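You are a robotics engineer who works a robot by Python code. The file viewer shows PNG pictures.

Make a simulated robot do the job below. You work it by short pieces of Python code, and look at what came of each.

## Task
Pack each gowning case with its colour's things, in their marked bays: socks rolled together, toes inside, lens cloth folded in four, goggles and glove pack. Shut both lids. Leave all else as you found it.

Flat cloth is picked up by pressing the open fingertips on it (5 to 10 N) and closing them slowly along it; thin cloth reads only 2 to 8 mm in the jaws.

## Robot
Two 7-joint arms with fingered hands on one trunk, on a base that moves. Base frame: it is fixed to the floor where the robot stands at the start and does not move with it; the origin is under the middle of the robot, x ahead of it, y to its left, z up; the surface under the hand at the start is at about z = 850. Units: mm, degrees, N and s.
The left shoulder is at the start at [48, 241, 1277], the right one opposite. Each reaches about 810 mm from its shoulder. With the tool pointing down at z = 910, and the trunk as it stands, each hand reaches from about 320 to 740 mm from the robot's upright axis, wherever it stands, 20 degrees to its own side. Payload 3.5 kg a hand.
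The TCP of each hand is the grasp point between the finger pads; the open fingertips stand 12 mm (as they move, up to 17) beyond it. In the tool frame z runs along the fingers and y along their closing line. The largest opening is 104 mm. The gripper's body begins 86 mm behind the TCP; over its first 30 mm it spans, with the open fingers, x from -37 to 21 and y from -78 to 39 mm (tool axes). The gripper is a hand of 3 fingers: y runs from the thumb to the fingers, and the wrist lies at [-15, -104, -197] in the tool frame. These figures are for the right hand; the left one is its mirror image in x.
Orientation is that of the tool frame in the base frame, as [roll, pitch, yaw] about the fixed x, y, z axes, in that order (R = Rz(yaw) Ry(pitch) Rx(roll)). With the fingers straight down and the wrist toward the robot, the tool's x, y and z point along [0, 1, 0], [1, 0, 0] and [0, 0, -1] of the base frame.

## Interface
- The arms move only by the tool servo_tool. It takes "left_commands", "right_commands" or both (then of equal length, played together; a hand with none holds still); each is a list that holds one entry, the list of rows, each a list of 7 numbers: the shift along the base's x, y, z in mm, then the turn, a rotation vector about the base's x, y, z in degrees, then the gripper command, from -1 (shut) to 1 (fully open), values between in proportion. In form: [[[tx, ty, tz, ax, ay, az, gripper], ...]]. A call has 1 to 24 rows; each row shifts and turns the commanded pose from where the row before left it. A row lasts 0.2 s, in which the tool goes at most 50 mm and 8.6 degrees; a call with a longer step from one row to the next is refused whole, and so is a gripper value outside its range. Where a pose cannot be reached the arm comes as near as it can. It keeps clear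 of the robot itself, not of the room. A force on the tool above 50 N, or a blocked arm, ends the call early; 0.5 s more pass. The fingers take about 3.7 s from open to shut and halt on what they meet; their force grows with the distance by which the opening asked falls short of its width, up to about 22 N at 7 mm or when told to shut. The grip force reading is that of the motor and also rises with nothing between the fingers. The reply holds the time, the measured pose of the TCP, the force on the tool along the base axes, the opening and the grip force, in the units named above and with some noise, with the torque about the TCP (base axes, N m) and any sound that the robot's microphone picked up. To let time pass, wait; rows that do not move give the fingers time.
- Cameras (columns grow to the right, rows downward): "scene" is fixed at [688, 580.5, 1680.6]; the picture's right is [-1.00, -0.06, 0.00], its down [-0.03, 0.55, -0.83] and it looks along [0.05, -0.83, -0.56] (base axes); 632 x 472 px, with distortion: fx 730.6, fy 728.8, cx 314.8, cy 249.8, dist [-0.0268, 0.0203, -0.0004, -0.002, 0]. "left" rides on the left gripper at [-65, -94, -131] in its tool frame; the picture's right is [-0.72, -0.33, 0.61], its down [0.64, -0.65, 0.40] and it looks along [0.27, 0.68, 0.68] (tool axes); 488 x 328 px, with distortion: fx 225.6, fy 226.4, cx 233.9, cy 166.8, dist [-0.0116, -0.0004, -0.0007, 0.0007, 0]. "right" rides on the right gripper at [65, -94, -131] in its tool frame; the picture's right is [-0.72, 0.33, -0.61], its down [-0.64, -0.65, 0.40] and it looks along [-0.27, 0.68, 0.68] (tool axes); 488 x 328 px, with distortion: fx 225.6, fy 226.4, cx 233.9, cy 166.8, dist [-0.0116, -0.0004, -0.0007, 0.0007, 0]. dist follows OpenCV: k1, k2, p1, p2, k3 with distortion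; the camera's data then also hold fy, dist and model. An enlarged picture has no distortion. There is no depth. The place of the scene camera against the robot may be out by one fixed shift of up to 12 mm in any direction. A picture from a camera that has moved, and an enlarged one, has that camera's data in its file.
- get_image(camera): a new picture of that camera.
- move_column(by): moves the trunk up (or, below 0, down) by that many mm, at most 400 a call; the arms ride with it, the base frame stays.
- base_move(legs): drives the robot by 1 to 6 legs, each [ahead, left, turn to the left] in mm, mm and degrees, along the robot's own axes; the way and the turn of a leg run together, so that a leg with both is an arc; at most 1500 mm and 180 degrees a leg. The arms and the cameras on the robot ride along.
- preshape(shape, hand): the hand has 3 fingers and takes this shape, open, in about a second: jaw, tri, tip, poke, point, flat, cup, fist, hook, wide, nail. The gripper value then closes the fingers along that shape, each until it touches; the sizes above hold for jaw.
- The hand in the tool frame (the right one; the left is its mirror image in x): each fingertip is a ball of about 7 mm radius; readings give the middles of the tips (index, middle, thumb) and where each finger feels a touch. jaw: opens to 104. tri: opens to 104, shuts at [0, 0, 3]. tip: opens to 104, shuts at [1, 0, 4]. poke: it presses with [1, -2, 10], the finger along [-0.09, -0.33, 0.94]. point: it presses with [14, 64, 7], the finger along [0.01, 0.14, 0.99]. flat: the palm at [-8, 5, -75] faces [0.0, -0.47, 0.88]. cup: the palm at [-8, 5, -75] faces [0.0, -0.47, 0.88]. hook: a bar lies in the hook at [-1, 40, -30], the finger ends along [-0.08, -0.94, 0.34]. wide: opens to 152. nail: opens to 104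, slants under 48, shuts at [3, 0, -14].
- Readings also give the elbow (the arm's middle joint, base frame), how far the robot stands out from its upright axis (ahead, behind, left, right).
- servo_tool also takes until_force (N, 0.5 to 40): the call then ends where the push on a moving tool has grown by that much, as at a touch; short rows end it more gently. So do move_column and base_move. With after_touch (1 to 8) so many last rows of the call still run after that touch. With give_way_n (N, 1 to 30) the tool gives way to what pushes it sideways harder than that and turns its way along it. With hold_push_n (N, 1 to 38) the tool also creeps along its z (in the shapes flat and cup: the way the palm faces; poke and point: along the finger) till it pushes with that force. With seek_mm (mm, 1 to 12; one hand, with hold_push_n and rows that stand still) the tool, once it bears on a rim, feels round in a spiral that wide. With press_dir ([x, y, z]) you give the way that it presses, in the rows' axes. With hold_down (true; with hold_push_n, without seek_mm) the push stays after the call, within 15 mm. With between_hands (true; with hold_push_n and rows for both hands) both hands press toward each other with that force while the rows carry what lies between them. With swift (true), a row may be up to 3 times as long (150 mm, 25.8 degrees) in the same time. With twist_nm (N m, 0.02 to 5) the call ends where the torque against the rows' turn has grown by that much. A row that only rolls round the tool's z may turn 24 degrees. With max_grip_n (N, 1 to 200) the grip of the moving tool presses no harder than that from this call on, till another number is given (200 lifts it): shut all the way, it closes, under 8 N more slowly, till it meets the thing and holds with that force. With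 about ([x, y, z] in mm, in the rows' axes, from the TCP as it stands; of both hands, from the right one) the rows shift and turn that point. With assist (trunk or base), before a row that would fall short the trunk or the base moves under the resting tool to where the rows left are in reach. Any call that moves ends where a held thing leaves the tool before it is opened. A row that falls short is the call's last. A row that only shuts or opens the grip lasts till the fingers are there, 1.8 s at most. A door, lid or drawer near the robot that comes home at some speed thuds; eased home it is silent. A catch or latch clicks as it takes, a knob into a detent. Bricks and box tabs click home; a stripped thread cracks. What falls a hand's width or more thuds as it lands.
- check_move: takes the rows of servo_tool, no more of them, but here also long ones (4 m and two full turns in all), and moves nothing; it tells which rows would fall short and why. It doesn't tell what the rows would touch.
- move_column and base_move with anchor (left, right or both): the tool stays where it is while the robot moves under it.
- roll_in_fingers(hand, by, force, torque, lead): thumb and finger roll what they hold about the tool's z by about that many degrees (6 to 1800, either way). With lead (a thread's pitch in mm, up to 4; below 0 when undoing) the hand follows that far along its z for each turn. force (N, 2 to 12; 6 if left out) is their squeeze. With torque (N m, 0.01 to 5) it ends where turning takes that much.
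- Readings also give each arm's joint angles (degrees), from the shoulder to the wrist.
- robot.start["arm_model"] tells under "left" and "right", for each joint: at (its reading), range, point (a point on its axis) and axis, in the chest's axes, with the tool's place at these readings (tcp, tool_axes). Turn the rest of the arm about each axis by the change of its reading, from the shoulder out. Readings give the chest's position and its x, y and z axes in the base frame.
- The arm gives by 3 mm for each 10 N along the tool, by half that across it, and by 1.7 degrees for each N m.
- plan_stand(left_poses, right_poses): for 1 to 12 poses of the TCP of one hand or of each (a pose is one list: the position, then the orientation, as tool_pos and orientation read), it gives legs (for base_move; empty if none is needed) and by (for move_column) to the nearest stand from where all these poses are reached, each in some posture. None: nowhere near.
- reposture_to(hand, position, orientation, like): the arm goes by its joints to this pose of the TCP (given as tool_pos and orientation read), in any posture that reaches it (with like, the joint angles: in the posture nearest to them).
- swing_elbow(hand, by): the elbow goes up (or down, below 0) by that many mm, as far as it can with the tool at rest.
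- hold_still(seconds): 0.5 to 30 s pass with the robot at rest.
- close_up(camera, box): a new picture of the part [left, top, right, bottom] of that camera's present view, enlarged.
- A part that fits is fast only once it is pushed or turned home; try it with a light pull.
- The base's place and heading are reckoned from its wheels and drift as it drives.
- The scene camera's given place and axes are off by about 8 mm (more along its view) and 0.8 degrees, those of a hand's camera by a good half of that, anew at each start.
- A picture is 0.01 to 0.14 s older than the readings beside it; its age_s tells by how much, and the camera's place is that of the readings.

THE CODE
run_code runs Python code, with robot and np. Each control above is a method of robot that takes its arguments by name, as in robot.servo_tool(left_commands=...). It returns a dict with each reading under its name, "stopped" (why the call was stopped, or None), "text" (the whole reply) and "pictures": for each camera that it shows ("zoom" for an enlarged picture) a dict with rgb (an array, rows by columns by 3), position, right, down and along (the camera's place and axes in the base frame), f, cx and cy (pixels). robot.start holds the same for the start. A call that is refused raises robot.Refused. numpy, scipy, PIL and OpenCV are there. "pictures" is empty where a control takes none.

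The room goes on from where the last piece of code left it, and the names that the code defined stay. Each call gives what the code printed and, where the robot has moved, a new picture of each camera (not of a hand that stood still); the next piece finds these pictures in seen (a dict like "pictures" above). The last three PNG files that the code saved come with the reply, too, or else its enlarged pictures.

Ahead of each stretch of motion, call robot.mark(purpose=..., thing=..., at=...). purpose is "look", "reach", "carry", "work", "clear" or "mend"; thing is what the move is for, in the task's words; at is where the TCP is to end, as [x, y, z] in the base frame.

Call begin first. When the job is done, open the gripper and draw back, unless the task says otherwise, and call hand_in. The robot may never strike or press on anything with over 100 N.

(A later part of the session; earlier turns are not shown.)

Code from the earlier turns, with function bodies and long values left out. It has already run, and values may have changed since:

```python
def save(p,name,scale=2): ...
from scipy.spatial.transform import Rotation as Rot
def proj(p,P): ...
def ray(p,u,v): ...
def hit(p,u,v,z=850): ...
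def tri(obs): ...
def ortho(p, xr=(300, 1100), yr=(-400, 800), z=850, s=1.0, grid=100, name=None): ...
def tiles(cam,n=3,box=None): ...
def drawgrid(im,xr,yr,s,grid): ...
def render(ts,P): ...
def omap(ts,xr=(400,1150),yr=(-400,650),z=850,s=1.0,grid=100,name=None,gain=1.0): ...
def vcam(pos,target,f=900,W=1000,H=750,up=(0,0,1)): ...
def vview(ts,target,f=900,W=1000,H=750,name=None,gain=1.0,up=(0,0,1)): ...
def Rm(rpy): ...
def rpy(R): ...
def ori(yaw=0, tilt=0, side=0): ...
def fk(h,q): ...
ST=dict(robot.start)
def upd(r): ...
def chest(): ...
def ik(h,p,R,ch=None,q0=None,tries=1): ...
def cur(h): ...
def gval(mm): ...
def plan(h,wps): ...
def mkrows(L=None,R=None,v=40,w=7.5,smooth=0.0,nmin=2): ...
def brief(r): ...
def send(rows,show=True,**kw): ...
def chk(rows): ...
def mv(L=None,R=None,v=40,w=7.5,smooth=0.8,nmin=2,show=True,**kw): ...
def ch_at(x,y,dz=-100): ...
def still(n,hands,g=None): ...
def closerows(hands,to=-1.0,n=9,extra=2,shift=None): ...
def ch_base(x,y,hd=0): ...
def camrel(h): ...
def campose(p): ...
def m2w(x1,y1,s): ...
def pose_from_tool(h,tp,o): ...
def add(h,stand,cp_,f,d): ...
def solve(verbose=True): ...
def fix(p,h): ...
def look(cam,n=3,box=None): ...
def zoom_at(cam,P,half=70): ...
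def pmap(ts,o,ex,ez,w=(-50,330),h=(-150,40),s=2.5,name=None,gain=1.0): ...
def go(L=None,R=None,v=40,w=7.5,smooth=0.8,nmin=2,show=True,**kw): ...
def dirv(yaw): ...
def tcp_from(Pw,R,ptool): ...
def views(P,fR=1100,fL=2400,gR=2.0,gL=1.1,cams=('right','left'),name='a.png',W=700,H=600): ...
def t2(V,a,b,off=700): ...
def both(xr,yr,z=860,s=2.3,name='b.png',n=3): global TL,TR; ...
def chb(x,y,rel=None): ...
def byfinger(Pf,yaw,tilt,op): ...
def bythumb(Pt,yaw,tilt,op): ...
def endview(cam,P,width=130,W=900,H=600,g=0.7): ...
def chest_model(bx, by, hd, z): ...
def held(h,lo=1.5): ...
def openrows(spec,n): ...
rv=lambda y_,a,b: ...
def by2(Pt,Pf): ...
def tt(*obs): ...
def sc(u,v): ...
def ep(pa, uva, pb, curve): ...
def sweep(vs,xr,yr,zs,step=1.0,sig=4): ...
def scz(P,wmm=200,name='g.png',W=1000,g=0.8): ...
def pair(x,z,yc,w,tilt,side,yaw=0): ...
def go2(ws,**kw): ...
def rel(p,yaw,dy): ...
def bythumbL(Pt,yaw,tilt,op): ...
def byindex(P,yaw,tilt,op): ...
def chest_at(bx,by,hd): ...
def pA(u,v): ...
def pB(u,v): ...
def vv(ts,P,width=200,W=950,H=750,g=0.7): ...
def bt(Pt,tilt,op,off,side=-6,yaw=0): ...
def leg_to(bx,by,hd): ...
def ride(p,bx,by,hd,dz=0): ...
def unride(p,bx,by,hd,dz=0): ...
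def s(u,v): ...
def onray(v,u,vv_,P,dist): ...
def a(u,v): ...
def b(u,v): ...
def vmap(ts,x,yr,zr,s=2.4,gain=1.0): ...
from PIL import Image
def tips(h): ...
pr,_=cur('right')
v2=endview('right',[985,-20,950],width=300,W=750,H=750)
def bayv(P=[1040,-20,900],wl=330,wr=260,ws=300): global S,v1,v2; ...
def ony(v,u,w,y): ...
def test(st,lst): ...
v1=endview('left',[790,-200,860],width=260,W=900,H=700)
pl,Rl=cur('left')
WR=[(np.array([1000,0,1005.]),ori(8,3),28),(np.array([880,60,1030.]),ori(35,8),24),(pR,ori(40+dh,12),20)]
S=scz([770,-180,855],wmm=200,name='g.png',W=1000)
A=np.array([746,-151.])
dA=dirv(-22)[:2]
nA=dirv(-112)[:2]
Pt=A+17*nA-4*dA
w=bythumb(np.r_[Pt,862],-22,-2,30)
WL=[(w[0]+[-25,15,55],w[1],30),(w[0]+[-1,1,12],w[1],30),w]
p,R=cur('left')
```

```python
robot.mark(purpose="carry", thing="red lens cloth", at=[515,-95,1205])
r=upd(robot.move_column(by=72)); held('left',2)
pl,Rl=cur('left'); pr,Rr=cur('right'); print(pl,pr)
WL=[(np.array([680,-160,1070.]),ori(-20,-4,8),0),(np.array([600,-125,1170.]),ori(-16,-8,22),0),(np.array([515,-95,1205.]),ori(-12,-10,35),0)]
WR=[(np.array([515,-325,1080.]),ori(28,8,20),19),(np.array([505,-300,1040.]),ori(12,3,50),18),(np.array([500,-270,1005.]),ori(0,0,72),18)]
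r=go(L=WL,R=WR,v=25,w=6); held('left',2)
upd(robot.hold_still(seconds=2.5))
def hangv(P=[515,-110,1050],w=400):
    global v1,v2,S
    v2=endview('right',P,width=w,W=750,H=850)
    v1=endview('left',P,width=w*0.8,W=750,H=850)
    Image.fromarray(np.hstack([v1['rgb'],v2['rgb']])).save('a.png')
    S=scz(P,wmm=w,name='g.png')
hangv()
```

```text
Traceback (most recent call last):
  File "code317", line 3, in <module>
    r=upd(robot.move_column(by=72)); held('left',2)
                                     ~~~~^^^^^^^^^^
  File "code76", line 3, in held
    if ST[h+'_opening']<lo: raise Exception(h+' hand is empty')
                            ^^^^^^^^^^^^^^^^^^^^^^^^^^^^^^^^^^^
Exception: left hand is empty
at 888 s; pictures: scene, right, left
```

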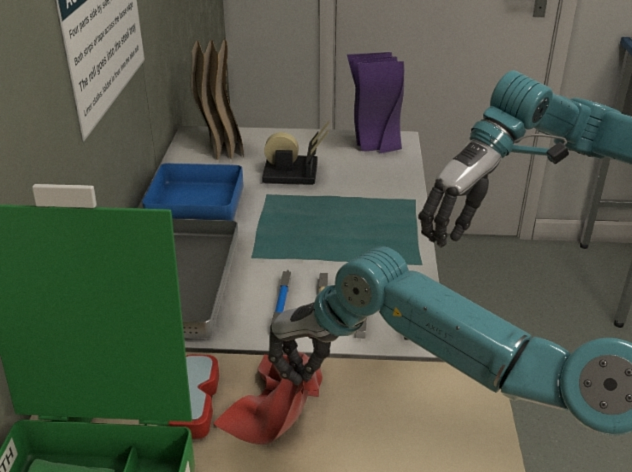

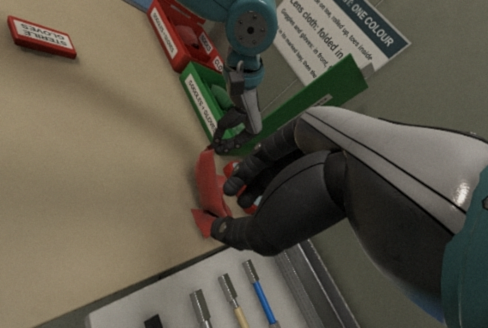

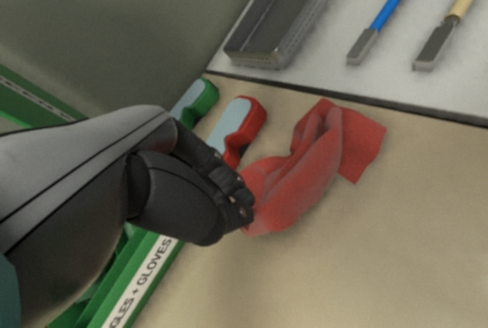

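```python
brief(ST); print(ST['text'][:300]); print(tips('left'))
vs=views(cur('left')[0]+[0,0,-15],W=750,H=600)
S=scz(cur('left')[0]+[20,-20,-40],wmm=240,name='g.png')
```

```text
t=887.6 stop=None
  L p=[746.4, -169.9, 972.4] o=[-178.0, 0.2, 67.9] F=[0.9, -0.9, -0.5] open=0.6 gf=16.1 q=[83, -13, -50, 30, 37, -64, 15]
  R p=[546.1, -335.6, 1100.2] o=[168.2, -0.3, 129.8] F=[-1.5, 0.4, 0.2] open=20.8 gf=0.2 q=[66, 64, -38, 124, 80, -68, 14] | robot x, y, heading: [70.5, -123.6, 0.2] | chest position: [120.2, -120.8, 1205.8]
clock: 887.6
left_tool_pos: [746.4, -169.9, 972.4]
left_orientation: [-178.0, 0.2, 67.9]
left_force: [0.9, -0.9, -0.5]
left_moment: [0.1, 0.09, 0.02]
left_opening: 0.6
left_grip_force: 16.1
left_shape: jaw
left_fingertips: [[-6.4, 7.1, 3.8], [10.7, 5.9, 3.6], [0.4, -3.3, 1.2]]
left_joint angles: [83
[[ 750.4 -178.5  968.4]
 [ 755.8 -162.2  968.6]
 [ 743.5 -168.3  971.3]]
at 888 s; pictures: a.png, g.png
```

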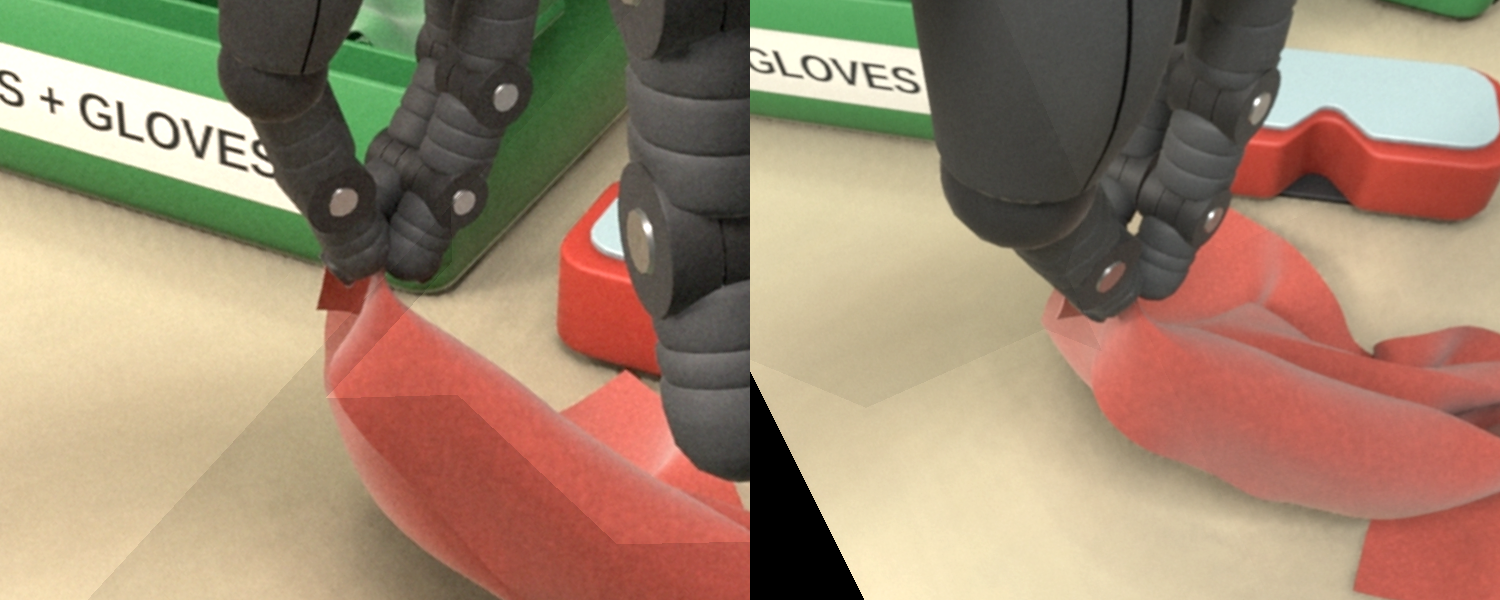

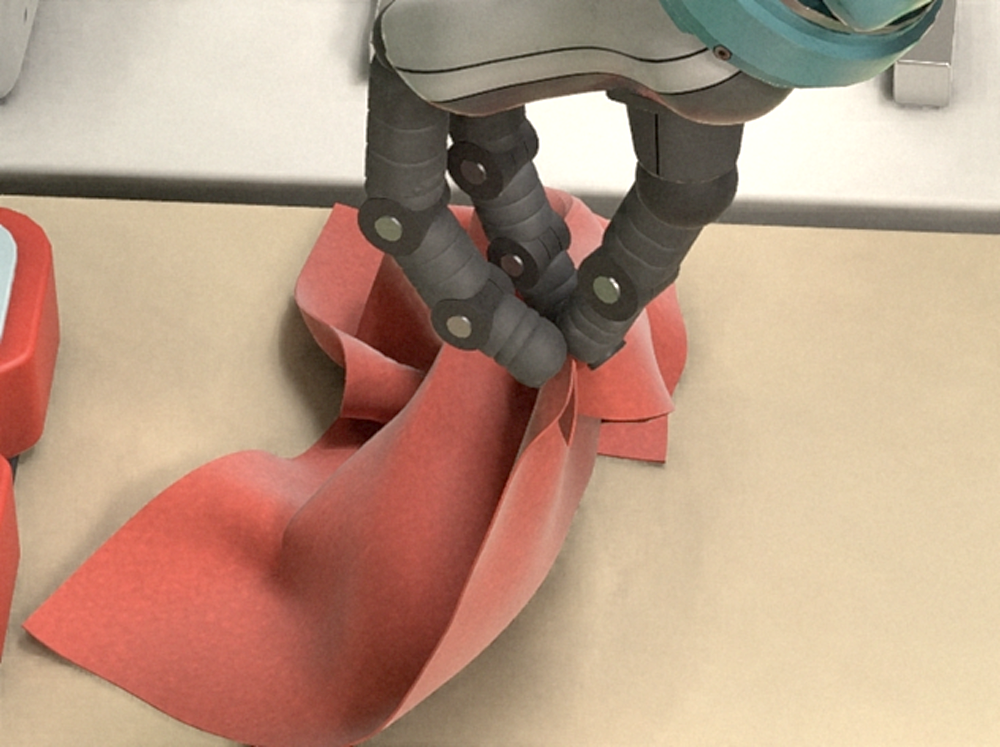

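```python
robot.mark(purpose="carry", thing="red lens cloth", at=[560,-100,1150])
WL=[(np.array([700,-155,1040.]),ori(-22,-2,0),0),(np.array([620,-125,1110.]),ori(-22,-3,4),0),(np.array([560,-100,1150.]),ori(-22,-4,8),0)]
WR=[(np.array([535,-335,1080.]),ori(30,8,20),19),(np.array([525,-325,1040.]),ori(15,3,48),18),(np.array([520,-310,1000.]),ori(5,0,68),18)]
r=go(L=WL,R=WR,v=14,w=5)
def hangv(P=[515,-110,1050],w=400):
    global v1,v2,S
    v2=endview('right',P,width=w,W=750,H=850)
    v1=endview('left',P,width=w*0.8,W=750,H=850)
    Image.fromarray(np.hstack([v1['rgb'],v2['rgb']])).save('a.png')
    S=scz(P,wmm=w,name='g.png')
hangv([570,-110,1000],w=360)
```

```text
t=892.6 stop=None
  L p=[560.2, -100.4, 1152.5] o=[-176.1, -8.2, 67.6] F=[1.9, -1.0, -0.5] open=0.6 gf=15.7 q=[104, 15, -68, 100, 67, -101, 53]
  R p=[518.6, -310.1, 1001.1] o=[179.5, -67.9, 95.5] F=[-2.4, 0.5, 1.3] open=20.1 gf=0.0 q=[19, 70, -28, 116, 124, -24, 13] | left joints allow a turn about the tool's z of: [110.0, -110.0] | right joints allow a turn about the tool's z of: [180.0, -170.0] | robot x, y, heading: [70.5, -123.6, 0.2] | chest position: [119.7, -120.8, 1204.2]
at 894 s; pictures: scene, right, left, a.png, g.png
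```

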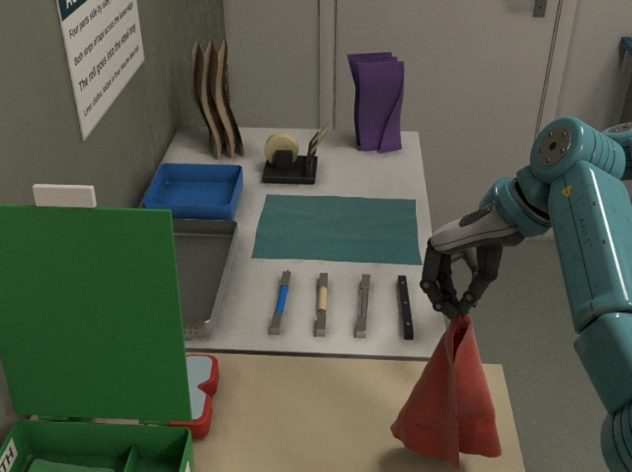

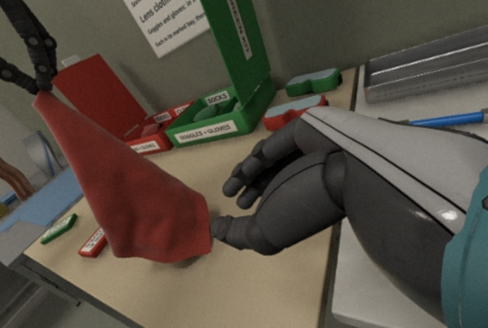

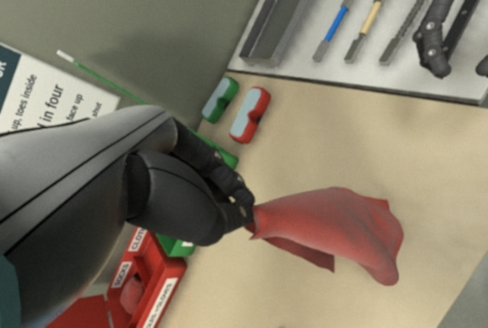

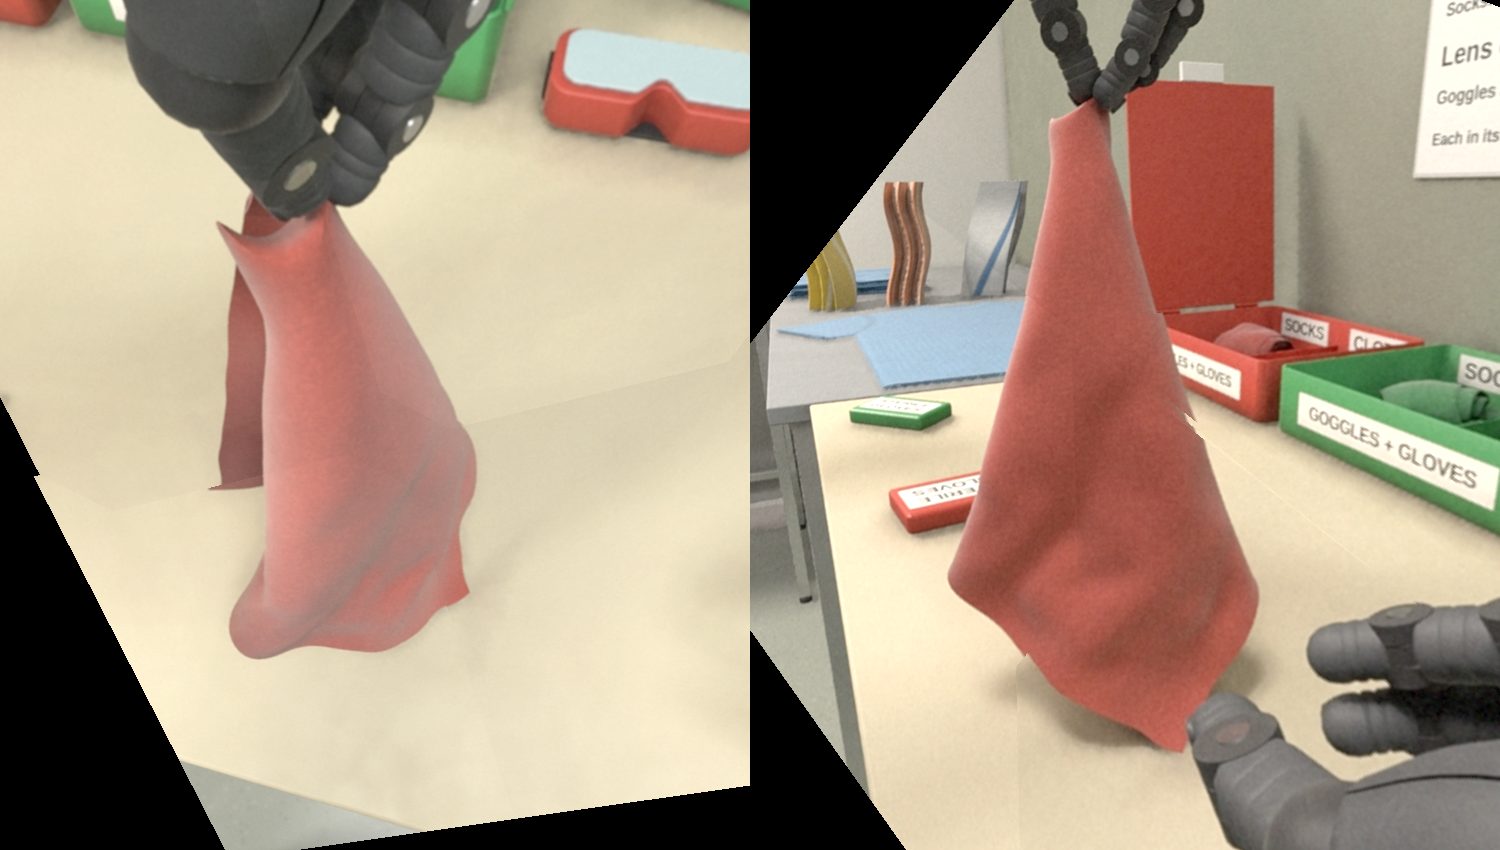

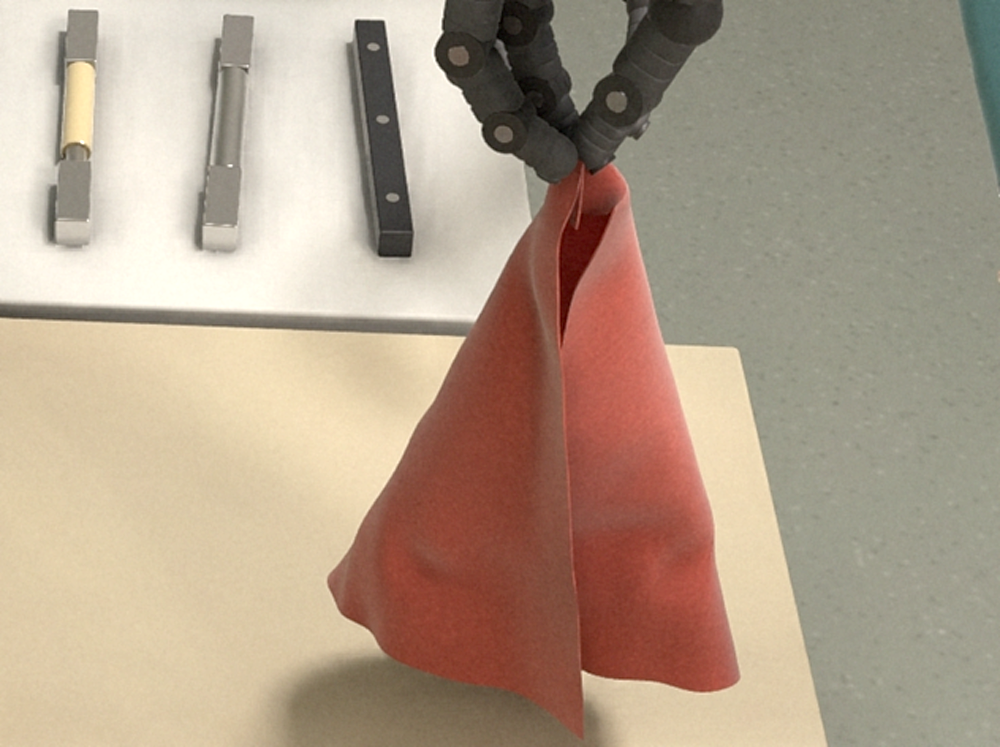

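```python
print('B',tt((v1,210,490),(S,582,738)))
print('BC edge',ep(v1,(260,486),S,[(582,738),(560,718),(520,692),(460,680),(400,660)]))
print('AB edge',ep(v1,(228,360),S,[(582,738),(575,560),(565,450),(560,340),(562,230)]))
print('C',tt((v1,469,592),(v2,435,750)))
pl,Rl=cur('left')
for yaw in (70,85,100,115):
    for P in ([640,-20,1160],[620,60,1160],[600,120,1160]):
        e,q,el=ik('left',P,ori(yaw,-4,8),tries=1); print(yaw,P,round(e,1),q.round(),el.round())
```

```text
B ([543.6, -38.8, 939.4], array([1.8, 1.8]))
BC edge (array([555.2, -58.8, 932.1]), np.float64(0.03))
AB edge (array([ 557.3,  -64.3, 1052.7]), np.float64(0.07))
C ([560.9, -170.9, 857.4], array([11.4, 11.4]))
70 [640, -20, 1160] 0.0 [ 125.   -5. -114.   45.   98. -112.  105.] [ 408.   70. 1332.]
70 [620, 60, 1160] 0.0 [ 128.   14. -110.   69.   95. -112.  111.] [ 401.  166. 1346.]
70 [600, 120, 1160] 0.0 [ 130.   26. -110.   81.   93. -112.  111.] [ 382.  227. 1347.]
85 [640, -20, 1160] 1.6 [ 127.  -16. -144.   28.  128. -112.  106.] [ 398.   20. 1322.]
85 [620, 60, 1160] 0.0 [ 131.    7. -122.   59.  108. -112.  119.] [ 399.  135. 1356.]
85 [600, 120, 1160] 0.0 [ 133.   20. -120.   73.  103. -112.  121.] [ 383.  200. 1362.]
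100 [640, -20, 1160] 19.0 [ 129.  -13. -144.   33.  133. -112.  122.] [ 398.   34. 1334.]
100 [620, 60, 1160] 0.1 [ 133.   -1. -139.   48.  126. -112.  123.] [ 397.   97. 1359.]
100 [600, 120, 1160] 0.0 [ 136.   14. -131.   64.  116. -112.  128.] [ 385.  172. 1371.]
115 [640, -20, 1160] 33.3 [ 130.  -11. -144.   36.  140. -112.  138.] [ 398.   46. 1340.]
115 [620, 60, 1160] 13.0 [ 134.   -1. -144.   47.  135. -112.  135.] [ 396.   99. 1361.]
115 [600, 120, 1160] 1.1 [ 137.    8. -144.   56.  131. -112.  134.] [ 387.  144. 1374.]
at 894 s; pictures: none, as the robot has not moved
```

```python
Pn=np.array([655,70,1168.]); yawn=78
Bn=Pn+Rot.from_euler('z',yawn+22,degrees=True).apply([-16,61,-213]); print(Bn)
hd=35; Rr=ori(hd-90,0,82)
pre=Bn-60*dirv(hd)+[0,0,10]
for h,p,R in [('left',Pn,ori(yawn,-4,8)),('right',pre,Rr),('right',Bn+15*dirv(hd)+[0,0,10],Rr)]:
    e,q,el=ik(h,p,R); print(h,p.round(),round(e,1),q.round(),el.round())
WL=[(np.array([600,-40,1166.]),ori(10,-4,8),0),(np.array([640,30,1168.]),ori(45,-4,8),0),(Pn,ori(yawn,-4,8),0),(Pn,ori(yawn,-4,8),0)]
WR=[(np.array([505,-270,995.]),ori(-8,0,72),18),(np.array([495,-180,985.]),ori(-28,0,76),18),(np.array([505,-80,972.]),ori(-45,0,80),18),(pre,Rr,18)]
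rows=mkrows(WL,WR,18,5.5,0.8,2); print(len(rows['left'])); c=chk(rows)
```

```text
[597.7  43.7 955. ]
left [ 655.   70. 1168.] 0.0 [ 126.    5. -117.   47.   98. -112.  104.] [ 410.  122. 1337.]
right [549.   9. 965.] 0.0 [  8. -20. -53.  90.  97.  58. -29.] [ 159. -237.  926.]
right [610.  52. 965.] 0.1 [ 36. -20. -66.  69. 118.  73. -15.] [ 280. -233.  965.]
25
check: every row is in reach
left fingertips at the last pose, as now bent (base frame): [[661.0, 76.0, 1163.0], [644.0, 78.0, 1166.0], [653.0, 67.0, 1167.0]]
right fingertips at the last pose, as now bent (base frame): [[562.0, -1.0, 970.0], [561.0, -3.0, 954.0], [542.0, 25.0, 965.0]]
at 894 s; pictures: scene
```

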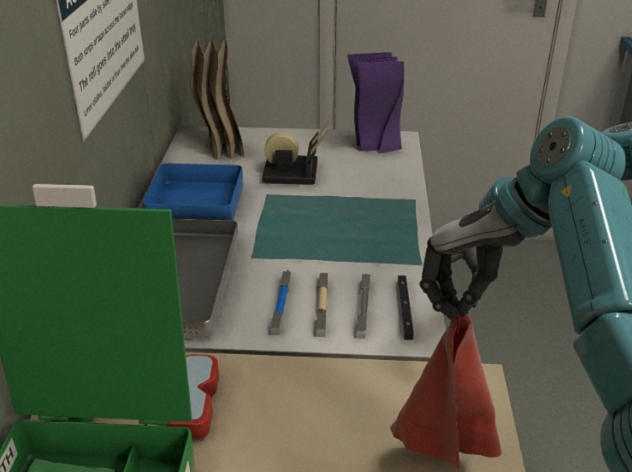

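```python
Pn=np.array([645,20,1168.]); yawn=78
Bn=Pn+Rot.from_euler('z',yawn+22,degrees=True).apply([-16,61,-213])
pre=Bn-60*dirv(hd)+[0,0,10]; print(Bn,pre)
WL=[(np.array([595,-55,1166.]),ori(10,-4,8),0),(np.array([630,-5,1168.]),ori(45,-4,8),0),(Pn,ori(yawn,-4,8),0),(Pn,ori(yawn,-4,8),0)]
WR=[(np.array([505,-275,995.]),ori(-8,0,72),18),(np.array([495,-200,985.]),ori(-28,0,76),18),(np.array([503,-110,972.]),ori(-45,0,80),18),(pre,Rr,18)]
robot.mark(purpose="reach", thing="red lens cloth", at=[float(x) for x in pre.round()])
r=go(L=WL,R=WR,v=16,w=5)
upd(robot.hold_still(seconds=2.0))
hangv([600,0,1000],w=330)
```

```text
[587.7  -6.3 955. ] [538.6 -40.8 965. ]
t=900.6 stop=None
  L p=[644.6, 20.4, 1168.3] o=[-175.7, -7.9, 167.1] F=[0.2, -1.0, -0.5] open=0.4 gf=15.8 q=[124, 0, -113, 43, 97, -115, 107]
  R p=[538.3, -40.2, 964.7] o=[-179.3, -82.0, 34.0] F=[-5.7, 1.5, 0.2] open=20.1 gf=0.1 q=[43, 2, -88, 101, 132, 97, -12] | left joints allow a turn about the tool's z of: [170.0, 0.0] | right joints allow a turn about the tool's z of: [70.0, -230.0] | robot x, y, heading: [70.5, -123.7, 0.2] | chest position: [119.7, -120.9, 1204.4]
at 905 s; pictures: scene, right, left, a.png, g.png
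```

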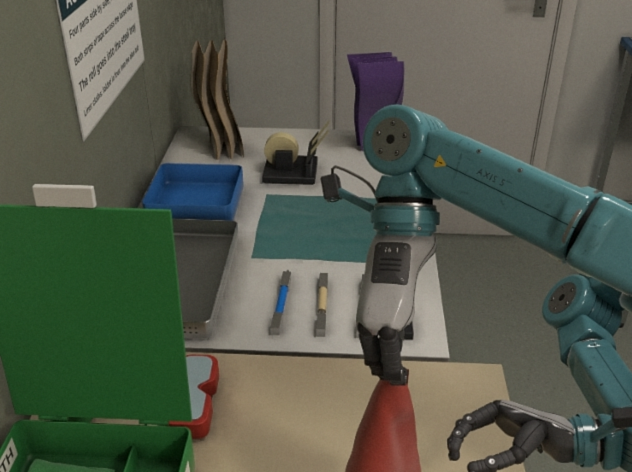

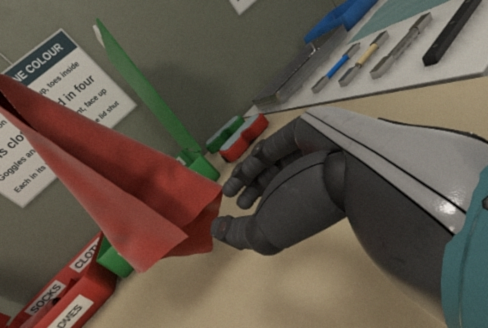

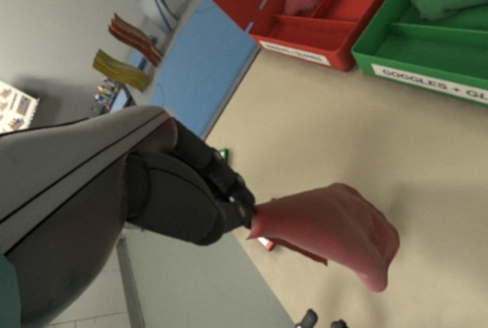

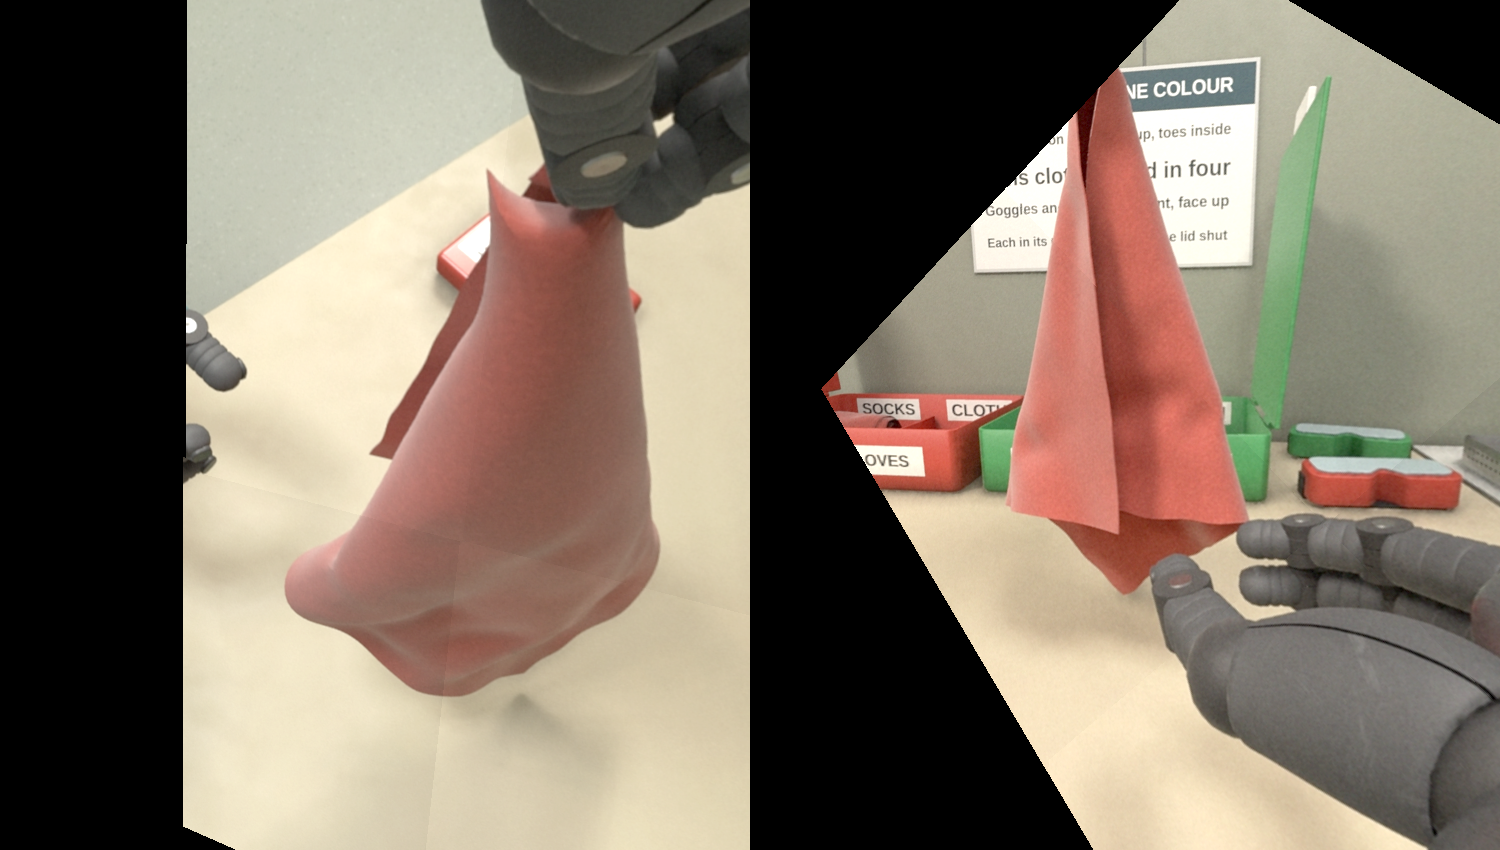

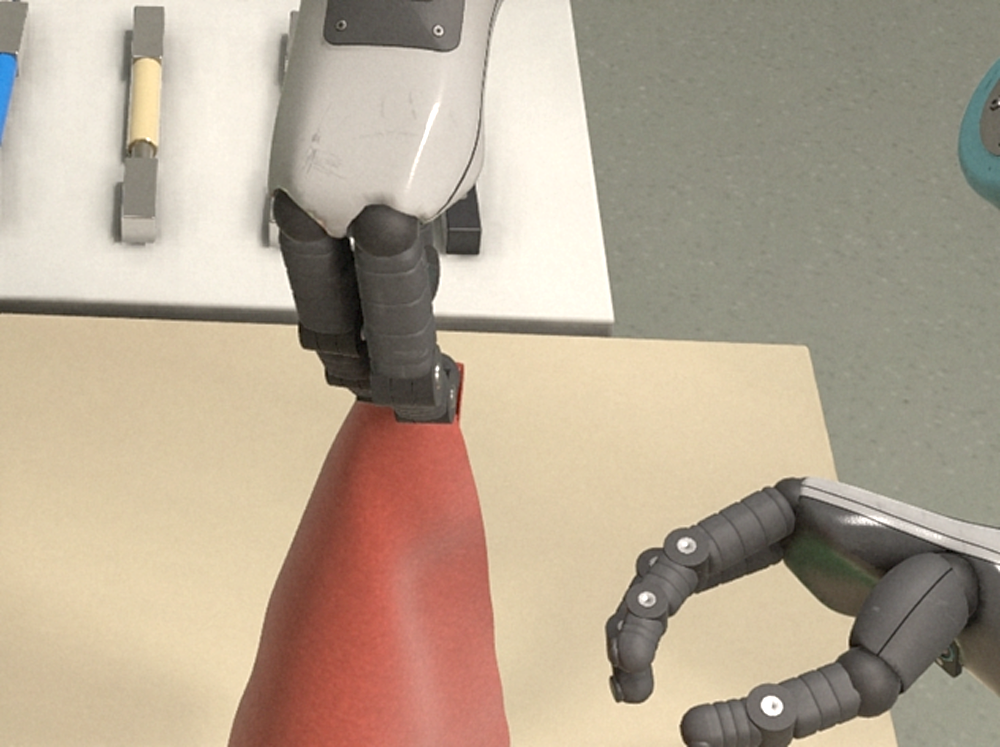

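```python
v1=endview('left',[595,0,965],width=150,W=750,H=750)
v2=endview('right',[595,0,965],width=150,W=750,H=750)
Image.fromarray(np.hstack([v1['rgb'],v2['rgb']])).save('a.png')
v1b=endview('left',[595,0,965],width=150,W=750,H=750)
v2b=endview('right',[595,0,965],width=150,W=750,H=750)
Image.fromarray(np.hstack([v1b['rgb'],v2b['rgb']])).save('b.png')
print(tips('right'))
```

```text
[[551.6 -50.7 970.4]
 [550.4 -52.5 953. ]
 [531.9 -25.2 964.8]]
at 905 s; pictures: a.png, b.png
```

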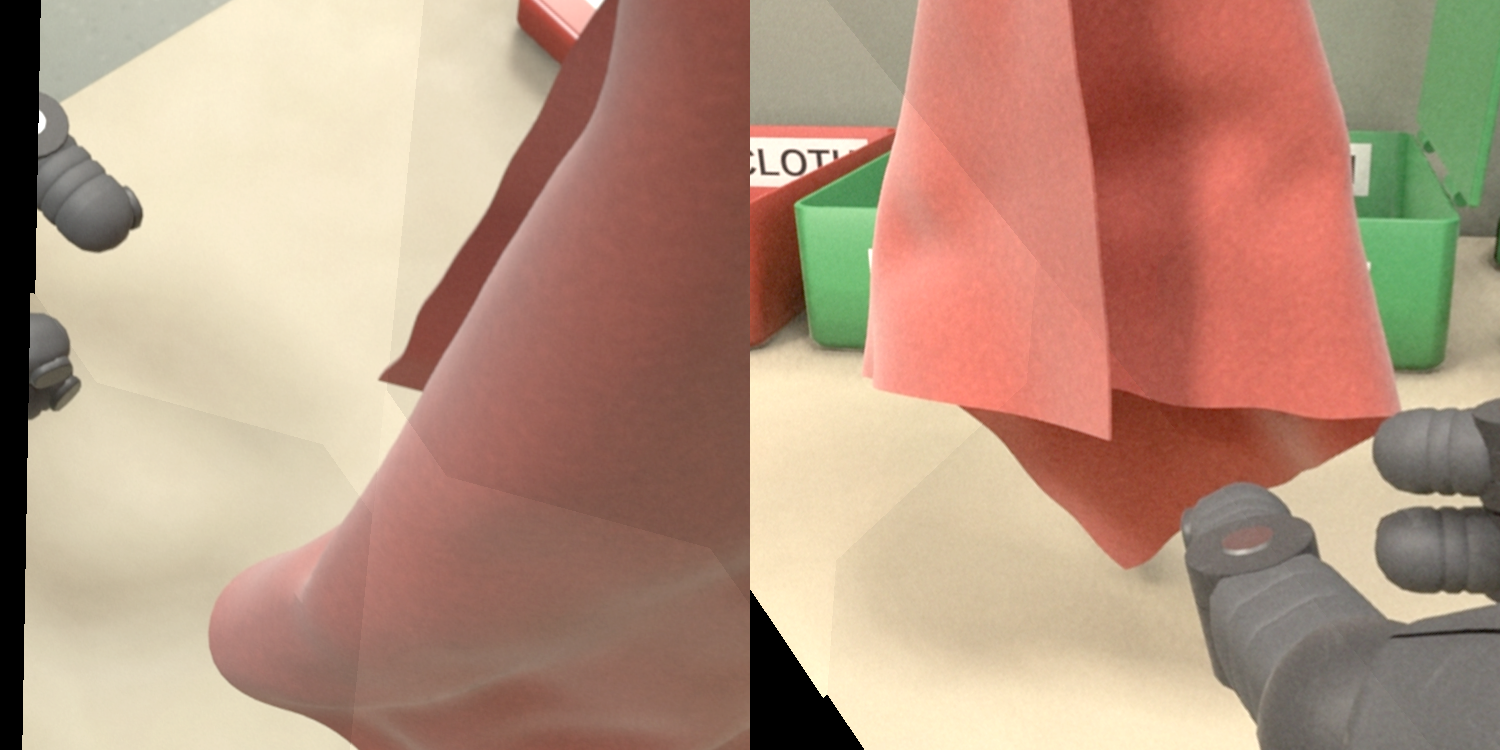

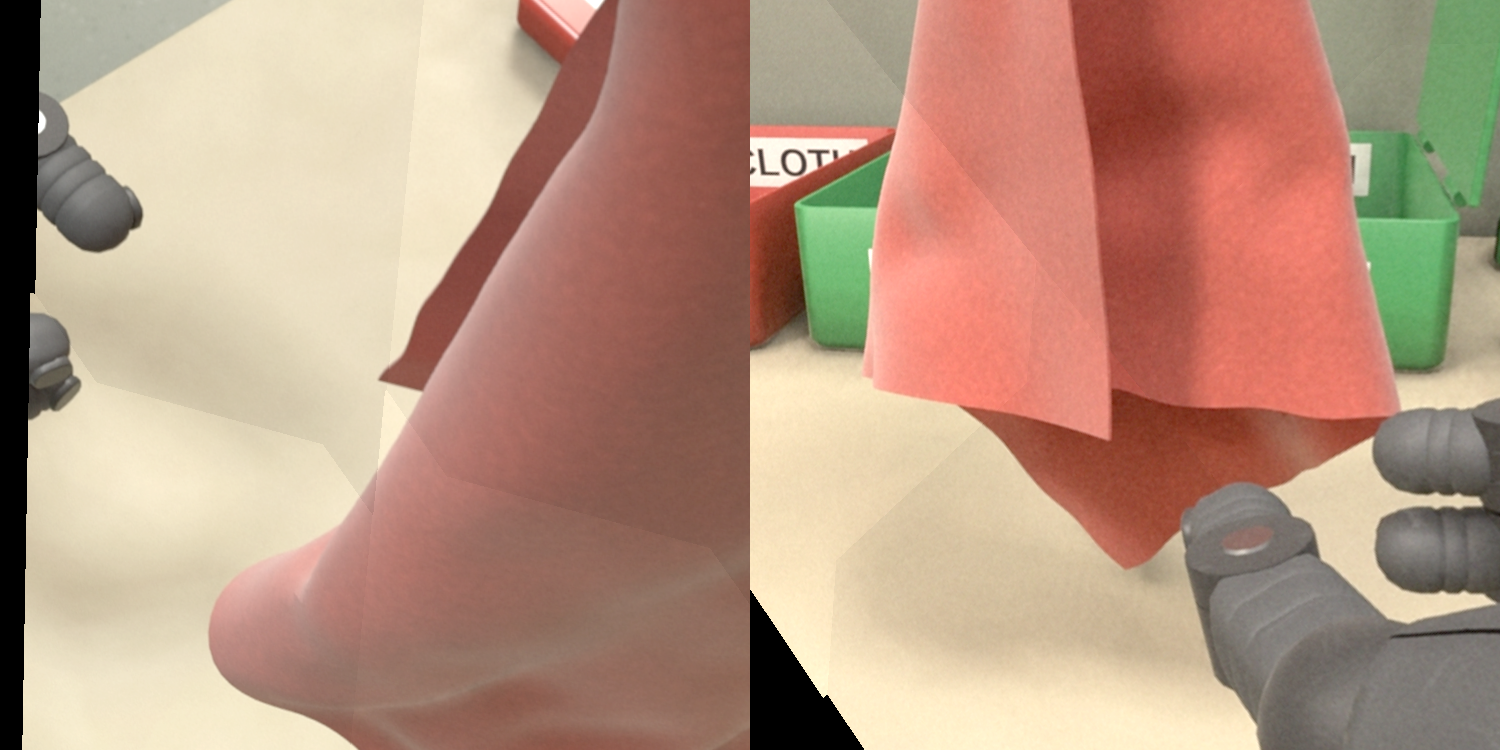

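```python
print('B',tt((v1,379,380),(v2,361,440)))
print('BC',ep(v1,(422,390),v2,[(361,440),(280,415),(205,402),(125,387)]))
for uv in [(404,352),(425,302),(480,222),(515,160)]:
    print('AB',ep(v1,uv,v2,[(361,440),(358,345),(348,220),(335,100),(323,0)]))
p,R=cur('right')
print('thumb seen',tt((v1,97,213),(v2,492,520)),'index seen',tt((v1,35,348),(v2,665,452)))
print('D wing near bend', ep(v1,(212,625),v2,[(361,388),(440,405),(520,411),(590,418),(648,412)]))
```

```text
B ([592.1, 2.8, 951.9], array([0.3, 0.3]))
BC (array([598.6,   9.5, 950.5]), np.float64(0.1))
AB (array([598.4,   4.5, 977.4]), np.float64(0.02))
AB (array([ 600.9,    6.9, 1002.2]), np.float64(0.03))
AB (array([ 606.5,   12.2, 1035.8]), np.float64(0.66))
AB (array([ 603.5,   16.8, 1038.3]), np.float64(6.26))
thumb seen ([533.3, -26.3, 967.6], array([0.1, 0.1])) index seen ([553.4, -52.6, 971.0], array([0.3, 0.3]))
D wing near bend (array([615.2, -53.7, 951.4]), np.float64(0.05))
at 905 s; pictures: none, as the robot has not moved
```

```python
for uv in [(365,389),(440,405),(520,411),(590,418),(648,412)]:
    print(uv,[hit(v2,*uv,z).round() for z in (948,953,958)])
for uv in [(280,415),(205,402),(125,387)]:
    print('Bwing',uv,[hit(v2,*uv,z).round() for z in (945,950)])
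print(v2['position'])
```

```text
(365, 389) [array([629.,   7., 948.]), array([617.,   5., 953.]), array([604.,   3., 958.])]
(440, 405) [array([622., -11., 948.]), array([610., -12., 953.]), array([598., -13., 958.])]
(520, 411) [array([621., -29., 948.]), array([609., -29., 953.]), array([597., -29., 958.])]
(590, 418) [array([619., -44., 948.]), array([607., -44., 953.]), array([596., -43., 958.])]
(648, 412) [array([624., -57., 948.]), array([612., -56., 953.]), array([600., -54., 958.])]
Bwing (280, 415) [array([618.,  25., 945.]), array([606.,  22., 950.])]
Bwing (205, 402) [array([623.,  44., 945.]), array([611.,  41., 950.])]
Bwing (125, 387) [array([629.,  66., 945.]), array([617.,  61., 950.])]
[ 387.   -30.2 1047.2]
at 905 s; pictures: none, as the robot has not moved
```

```python
hd=38; Rr=ori(hd-90,0,82); T=np.array([601.5,14.5,964.])
robot.mark(purpose="reach", thing="red lens cloth", at=[float(x) for x in T.round()])
r=go(R=[(T-32*dirv(hd),Rr,18),(T,Rr,18)],v=9,w=3,smooth=0.4)
print(tips('right'))
v1=endview('left',[600,8,965],width=130,W=750,H=750)
v2=endview('right',[600,8,965],width=130,W=750,H=750)
Image.fromarray(np.hstack([v1['rgb'],v2['rgb']])).save('a.png')
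```

```text
t=907.8 stop=None
  L p=[644.6, 20.5, 1168.3] o=[-175.7, -7.9, 167.1] F=[0.4, -1.0, -0.5] open=0.4 gf=16.2 q=[124, 0, -113, 43, 97, -115, 107]
  R p=[602.1, 14.9, 963.8] o=[-179.3, -82.1, 37.2] F=[-5.5, 1.6, -0.5] open=20.1 gf=0.2 q=[49, -6, -84, 83, 137, 84, -8] | right joints allow a turn about the tool's z of: [60.0, -240.0] | robot x, y, heading: [70.5, -123.6, 0.2] | chest position: [119.7, -120.8, 1204.4]
[[615.6   5.1 969.5]
 [614.6   3.2 952.1]
 [594.5  29.6 963.9]]
at 908 s; pictures: scene, right, a.png
```

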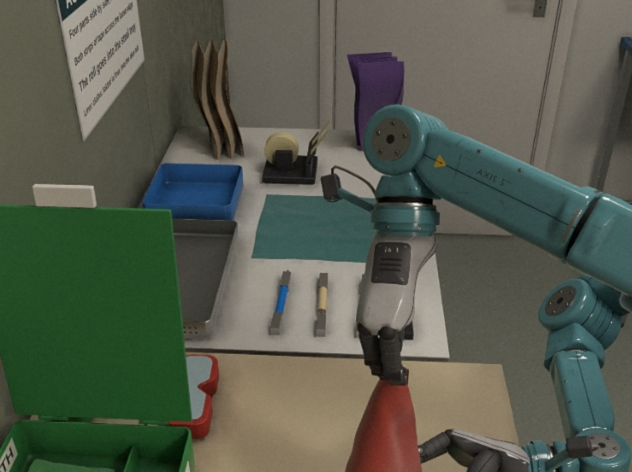

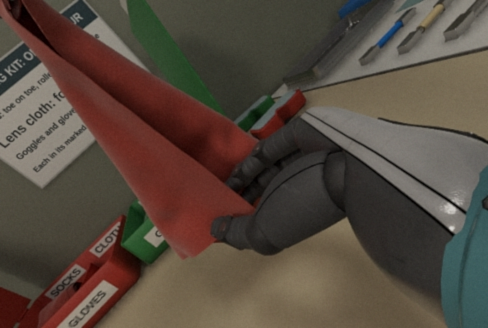

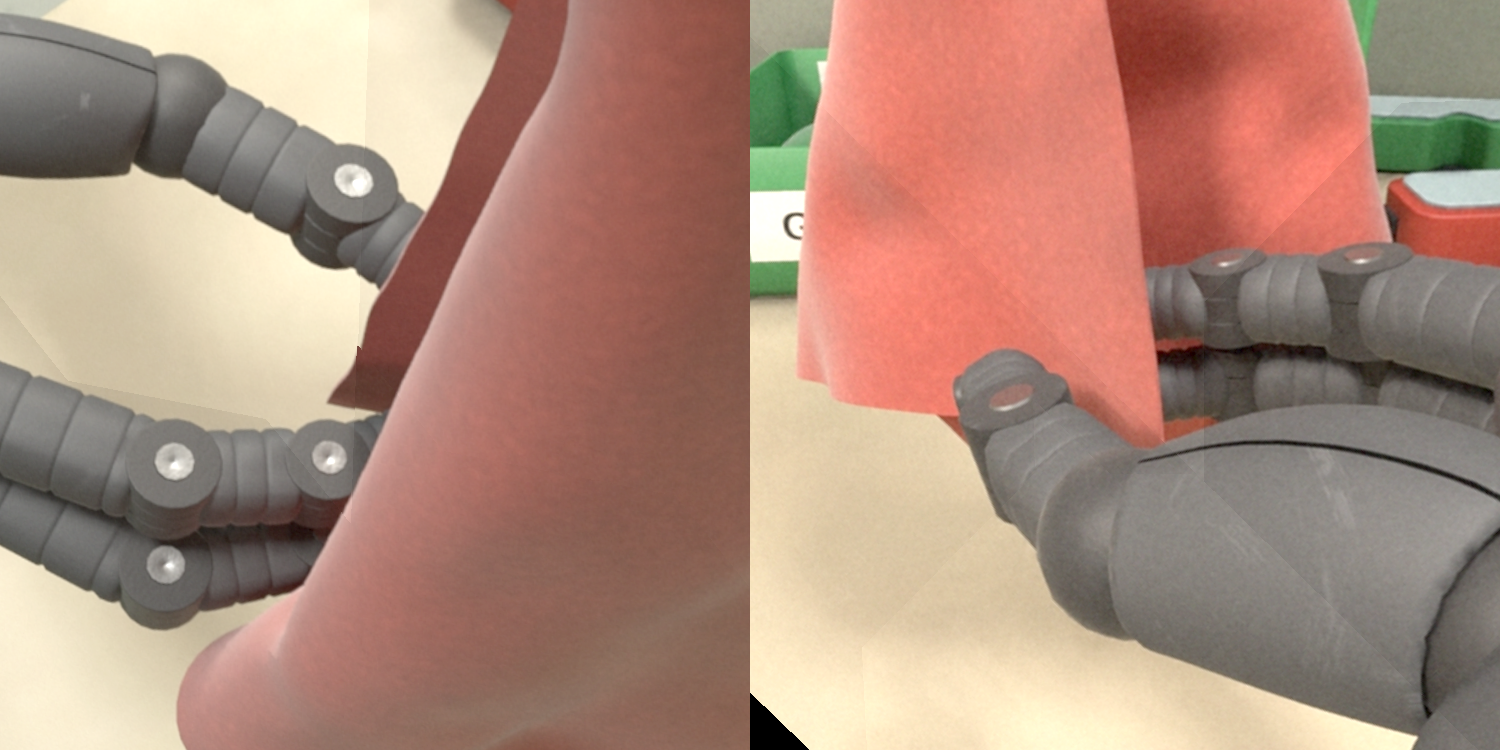

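```python
p,R=cur('right')
B=np.array(tt((v1,328,402),(v2,414,452))[0]); print(B,R.inv().apply(B-p).round(1))
for uv in [(357,360),(378,293),(420,222)]:
    X=ep(v1,uv,v2,[(414,452),(408,360),(396,270),(380,140),(357,0)])[0]; print(X,R.inv().apply(X-p).round(1))
X=ep(v1,(388,410),v2,[(414,452),(330,432),(205,416),(110,403)])[0]; print('BC',X,R.inv().apply(X-p).round(1))
```

```text
[594.7   1.5 952.3] [-13.3   6.  -12.4]
[600.4   3.8 978.9] [ 13.8   7.7 -10.2]
[ 602.1    6.9 1004.4] [ 39.5   6.2 -10.4]
[ 604.8   11.4 1026. ] [61.6  4.3 -8.6]
BC [602.1   9.3 950.3] [-13.8   4.4  -1.6]
at 908 s; pictures: none, as the robot has not moved
```

```python
sh=R.apply([2,3,3.5])
r=send(closerows(['right'],n=6,extra=2,shift={'right':sh}),max_grip_n=16)
v1=endview('left',[603,12,965],width=130,W=750,H=750)
v2=endview('right',[603,12,965],width=130,W=750,H=750)
Image.fromarray(np.hstack([v1['rgb'],v2['rgb']])).save('a.png')
```

```text
t=911.2 stop=None
  L p=[644.6, 20.5, 1168.3] o=[-175.7, -7.9, 167.1] F=[0.1, -0.9, -0.2] open=0.4 gf=15.8 q=[124, 0, -113, 43, 97, -115, 107]
  R p=[606.4, 15.1, 964.8] o=[-179.3, -82.1, 37.2] F=[-6.0, 1.7, -0.3] open=2.5 gf=16.1 q=[49, -6, -83, 82, 137, 84, -8] | left_mean force: [0.38, -1.2, -0.35] | right_mean force: [-5.84, 1.58, -0.26] | right joints allow a turn about the tool's z of: [60.0, -240.0] | robot x, y, heading: [70.5, -123.6, 0.2] | chest position: [119.7, -120.9, 1204.4]
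at 912 s; pictures: scene, right, a.png
```

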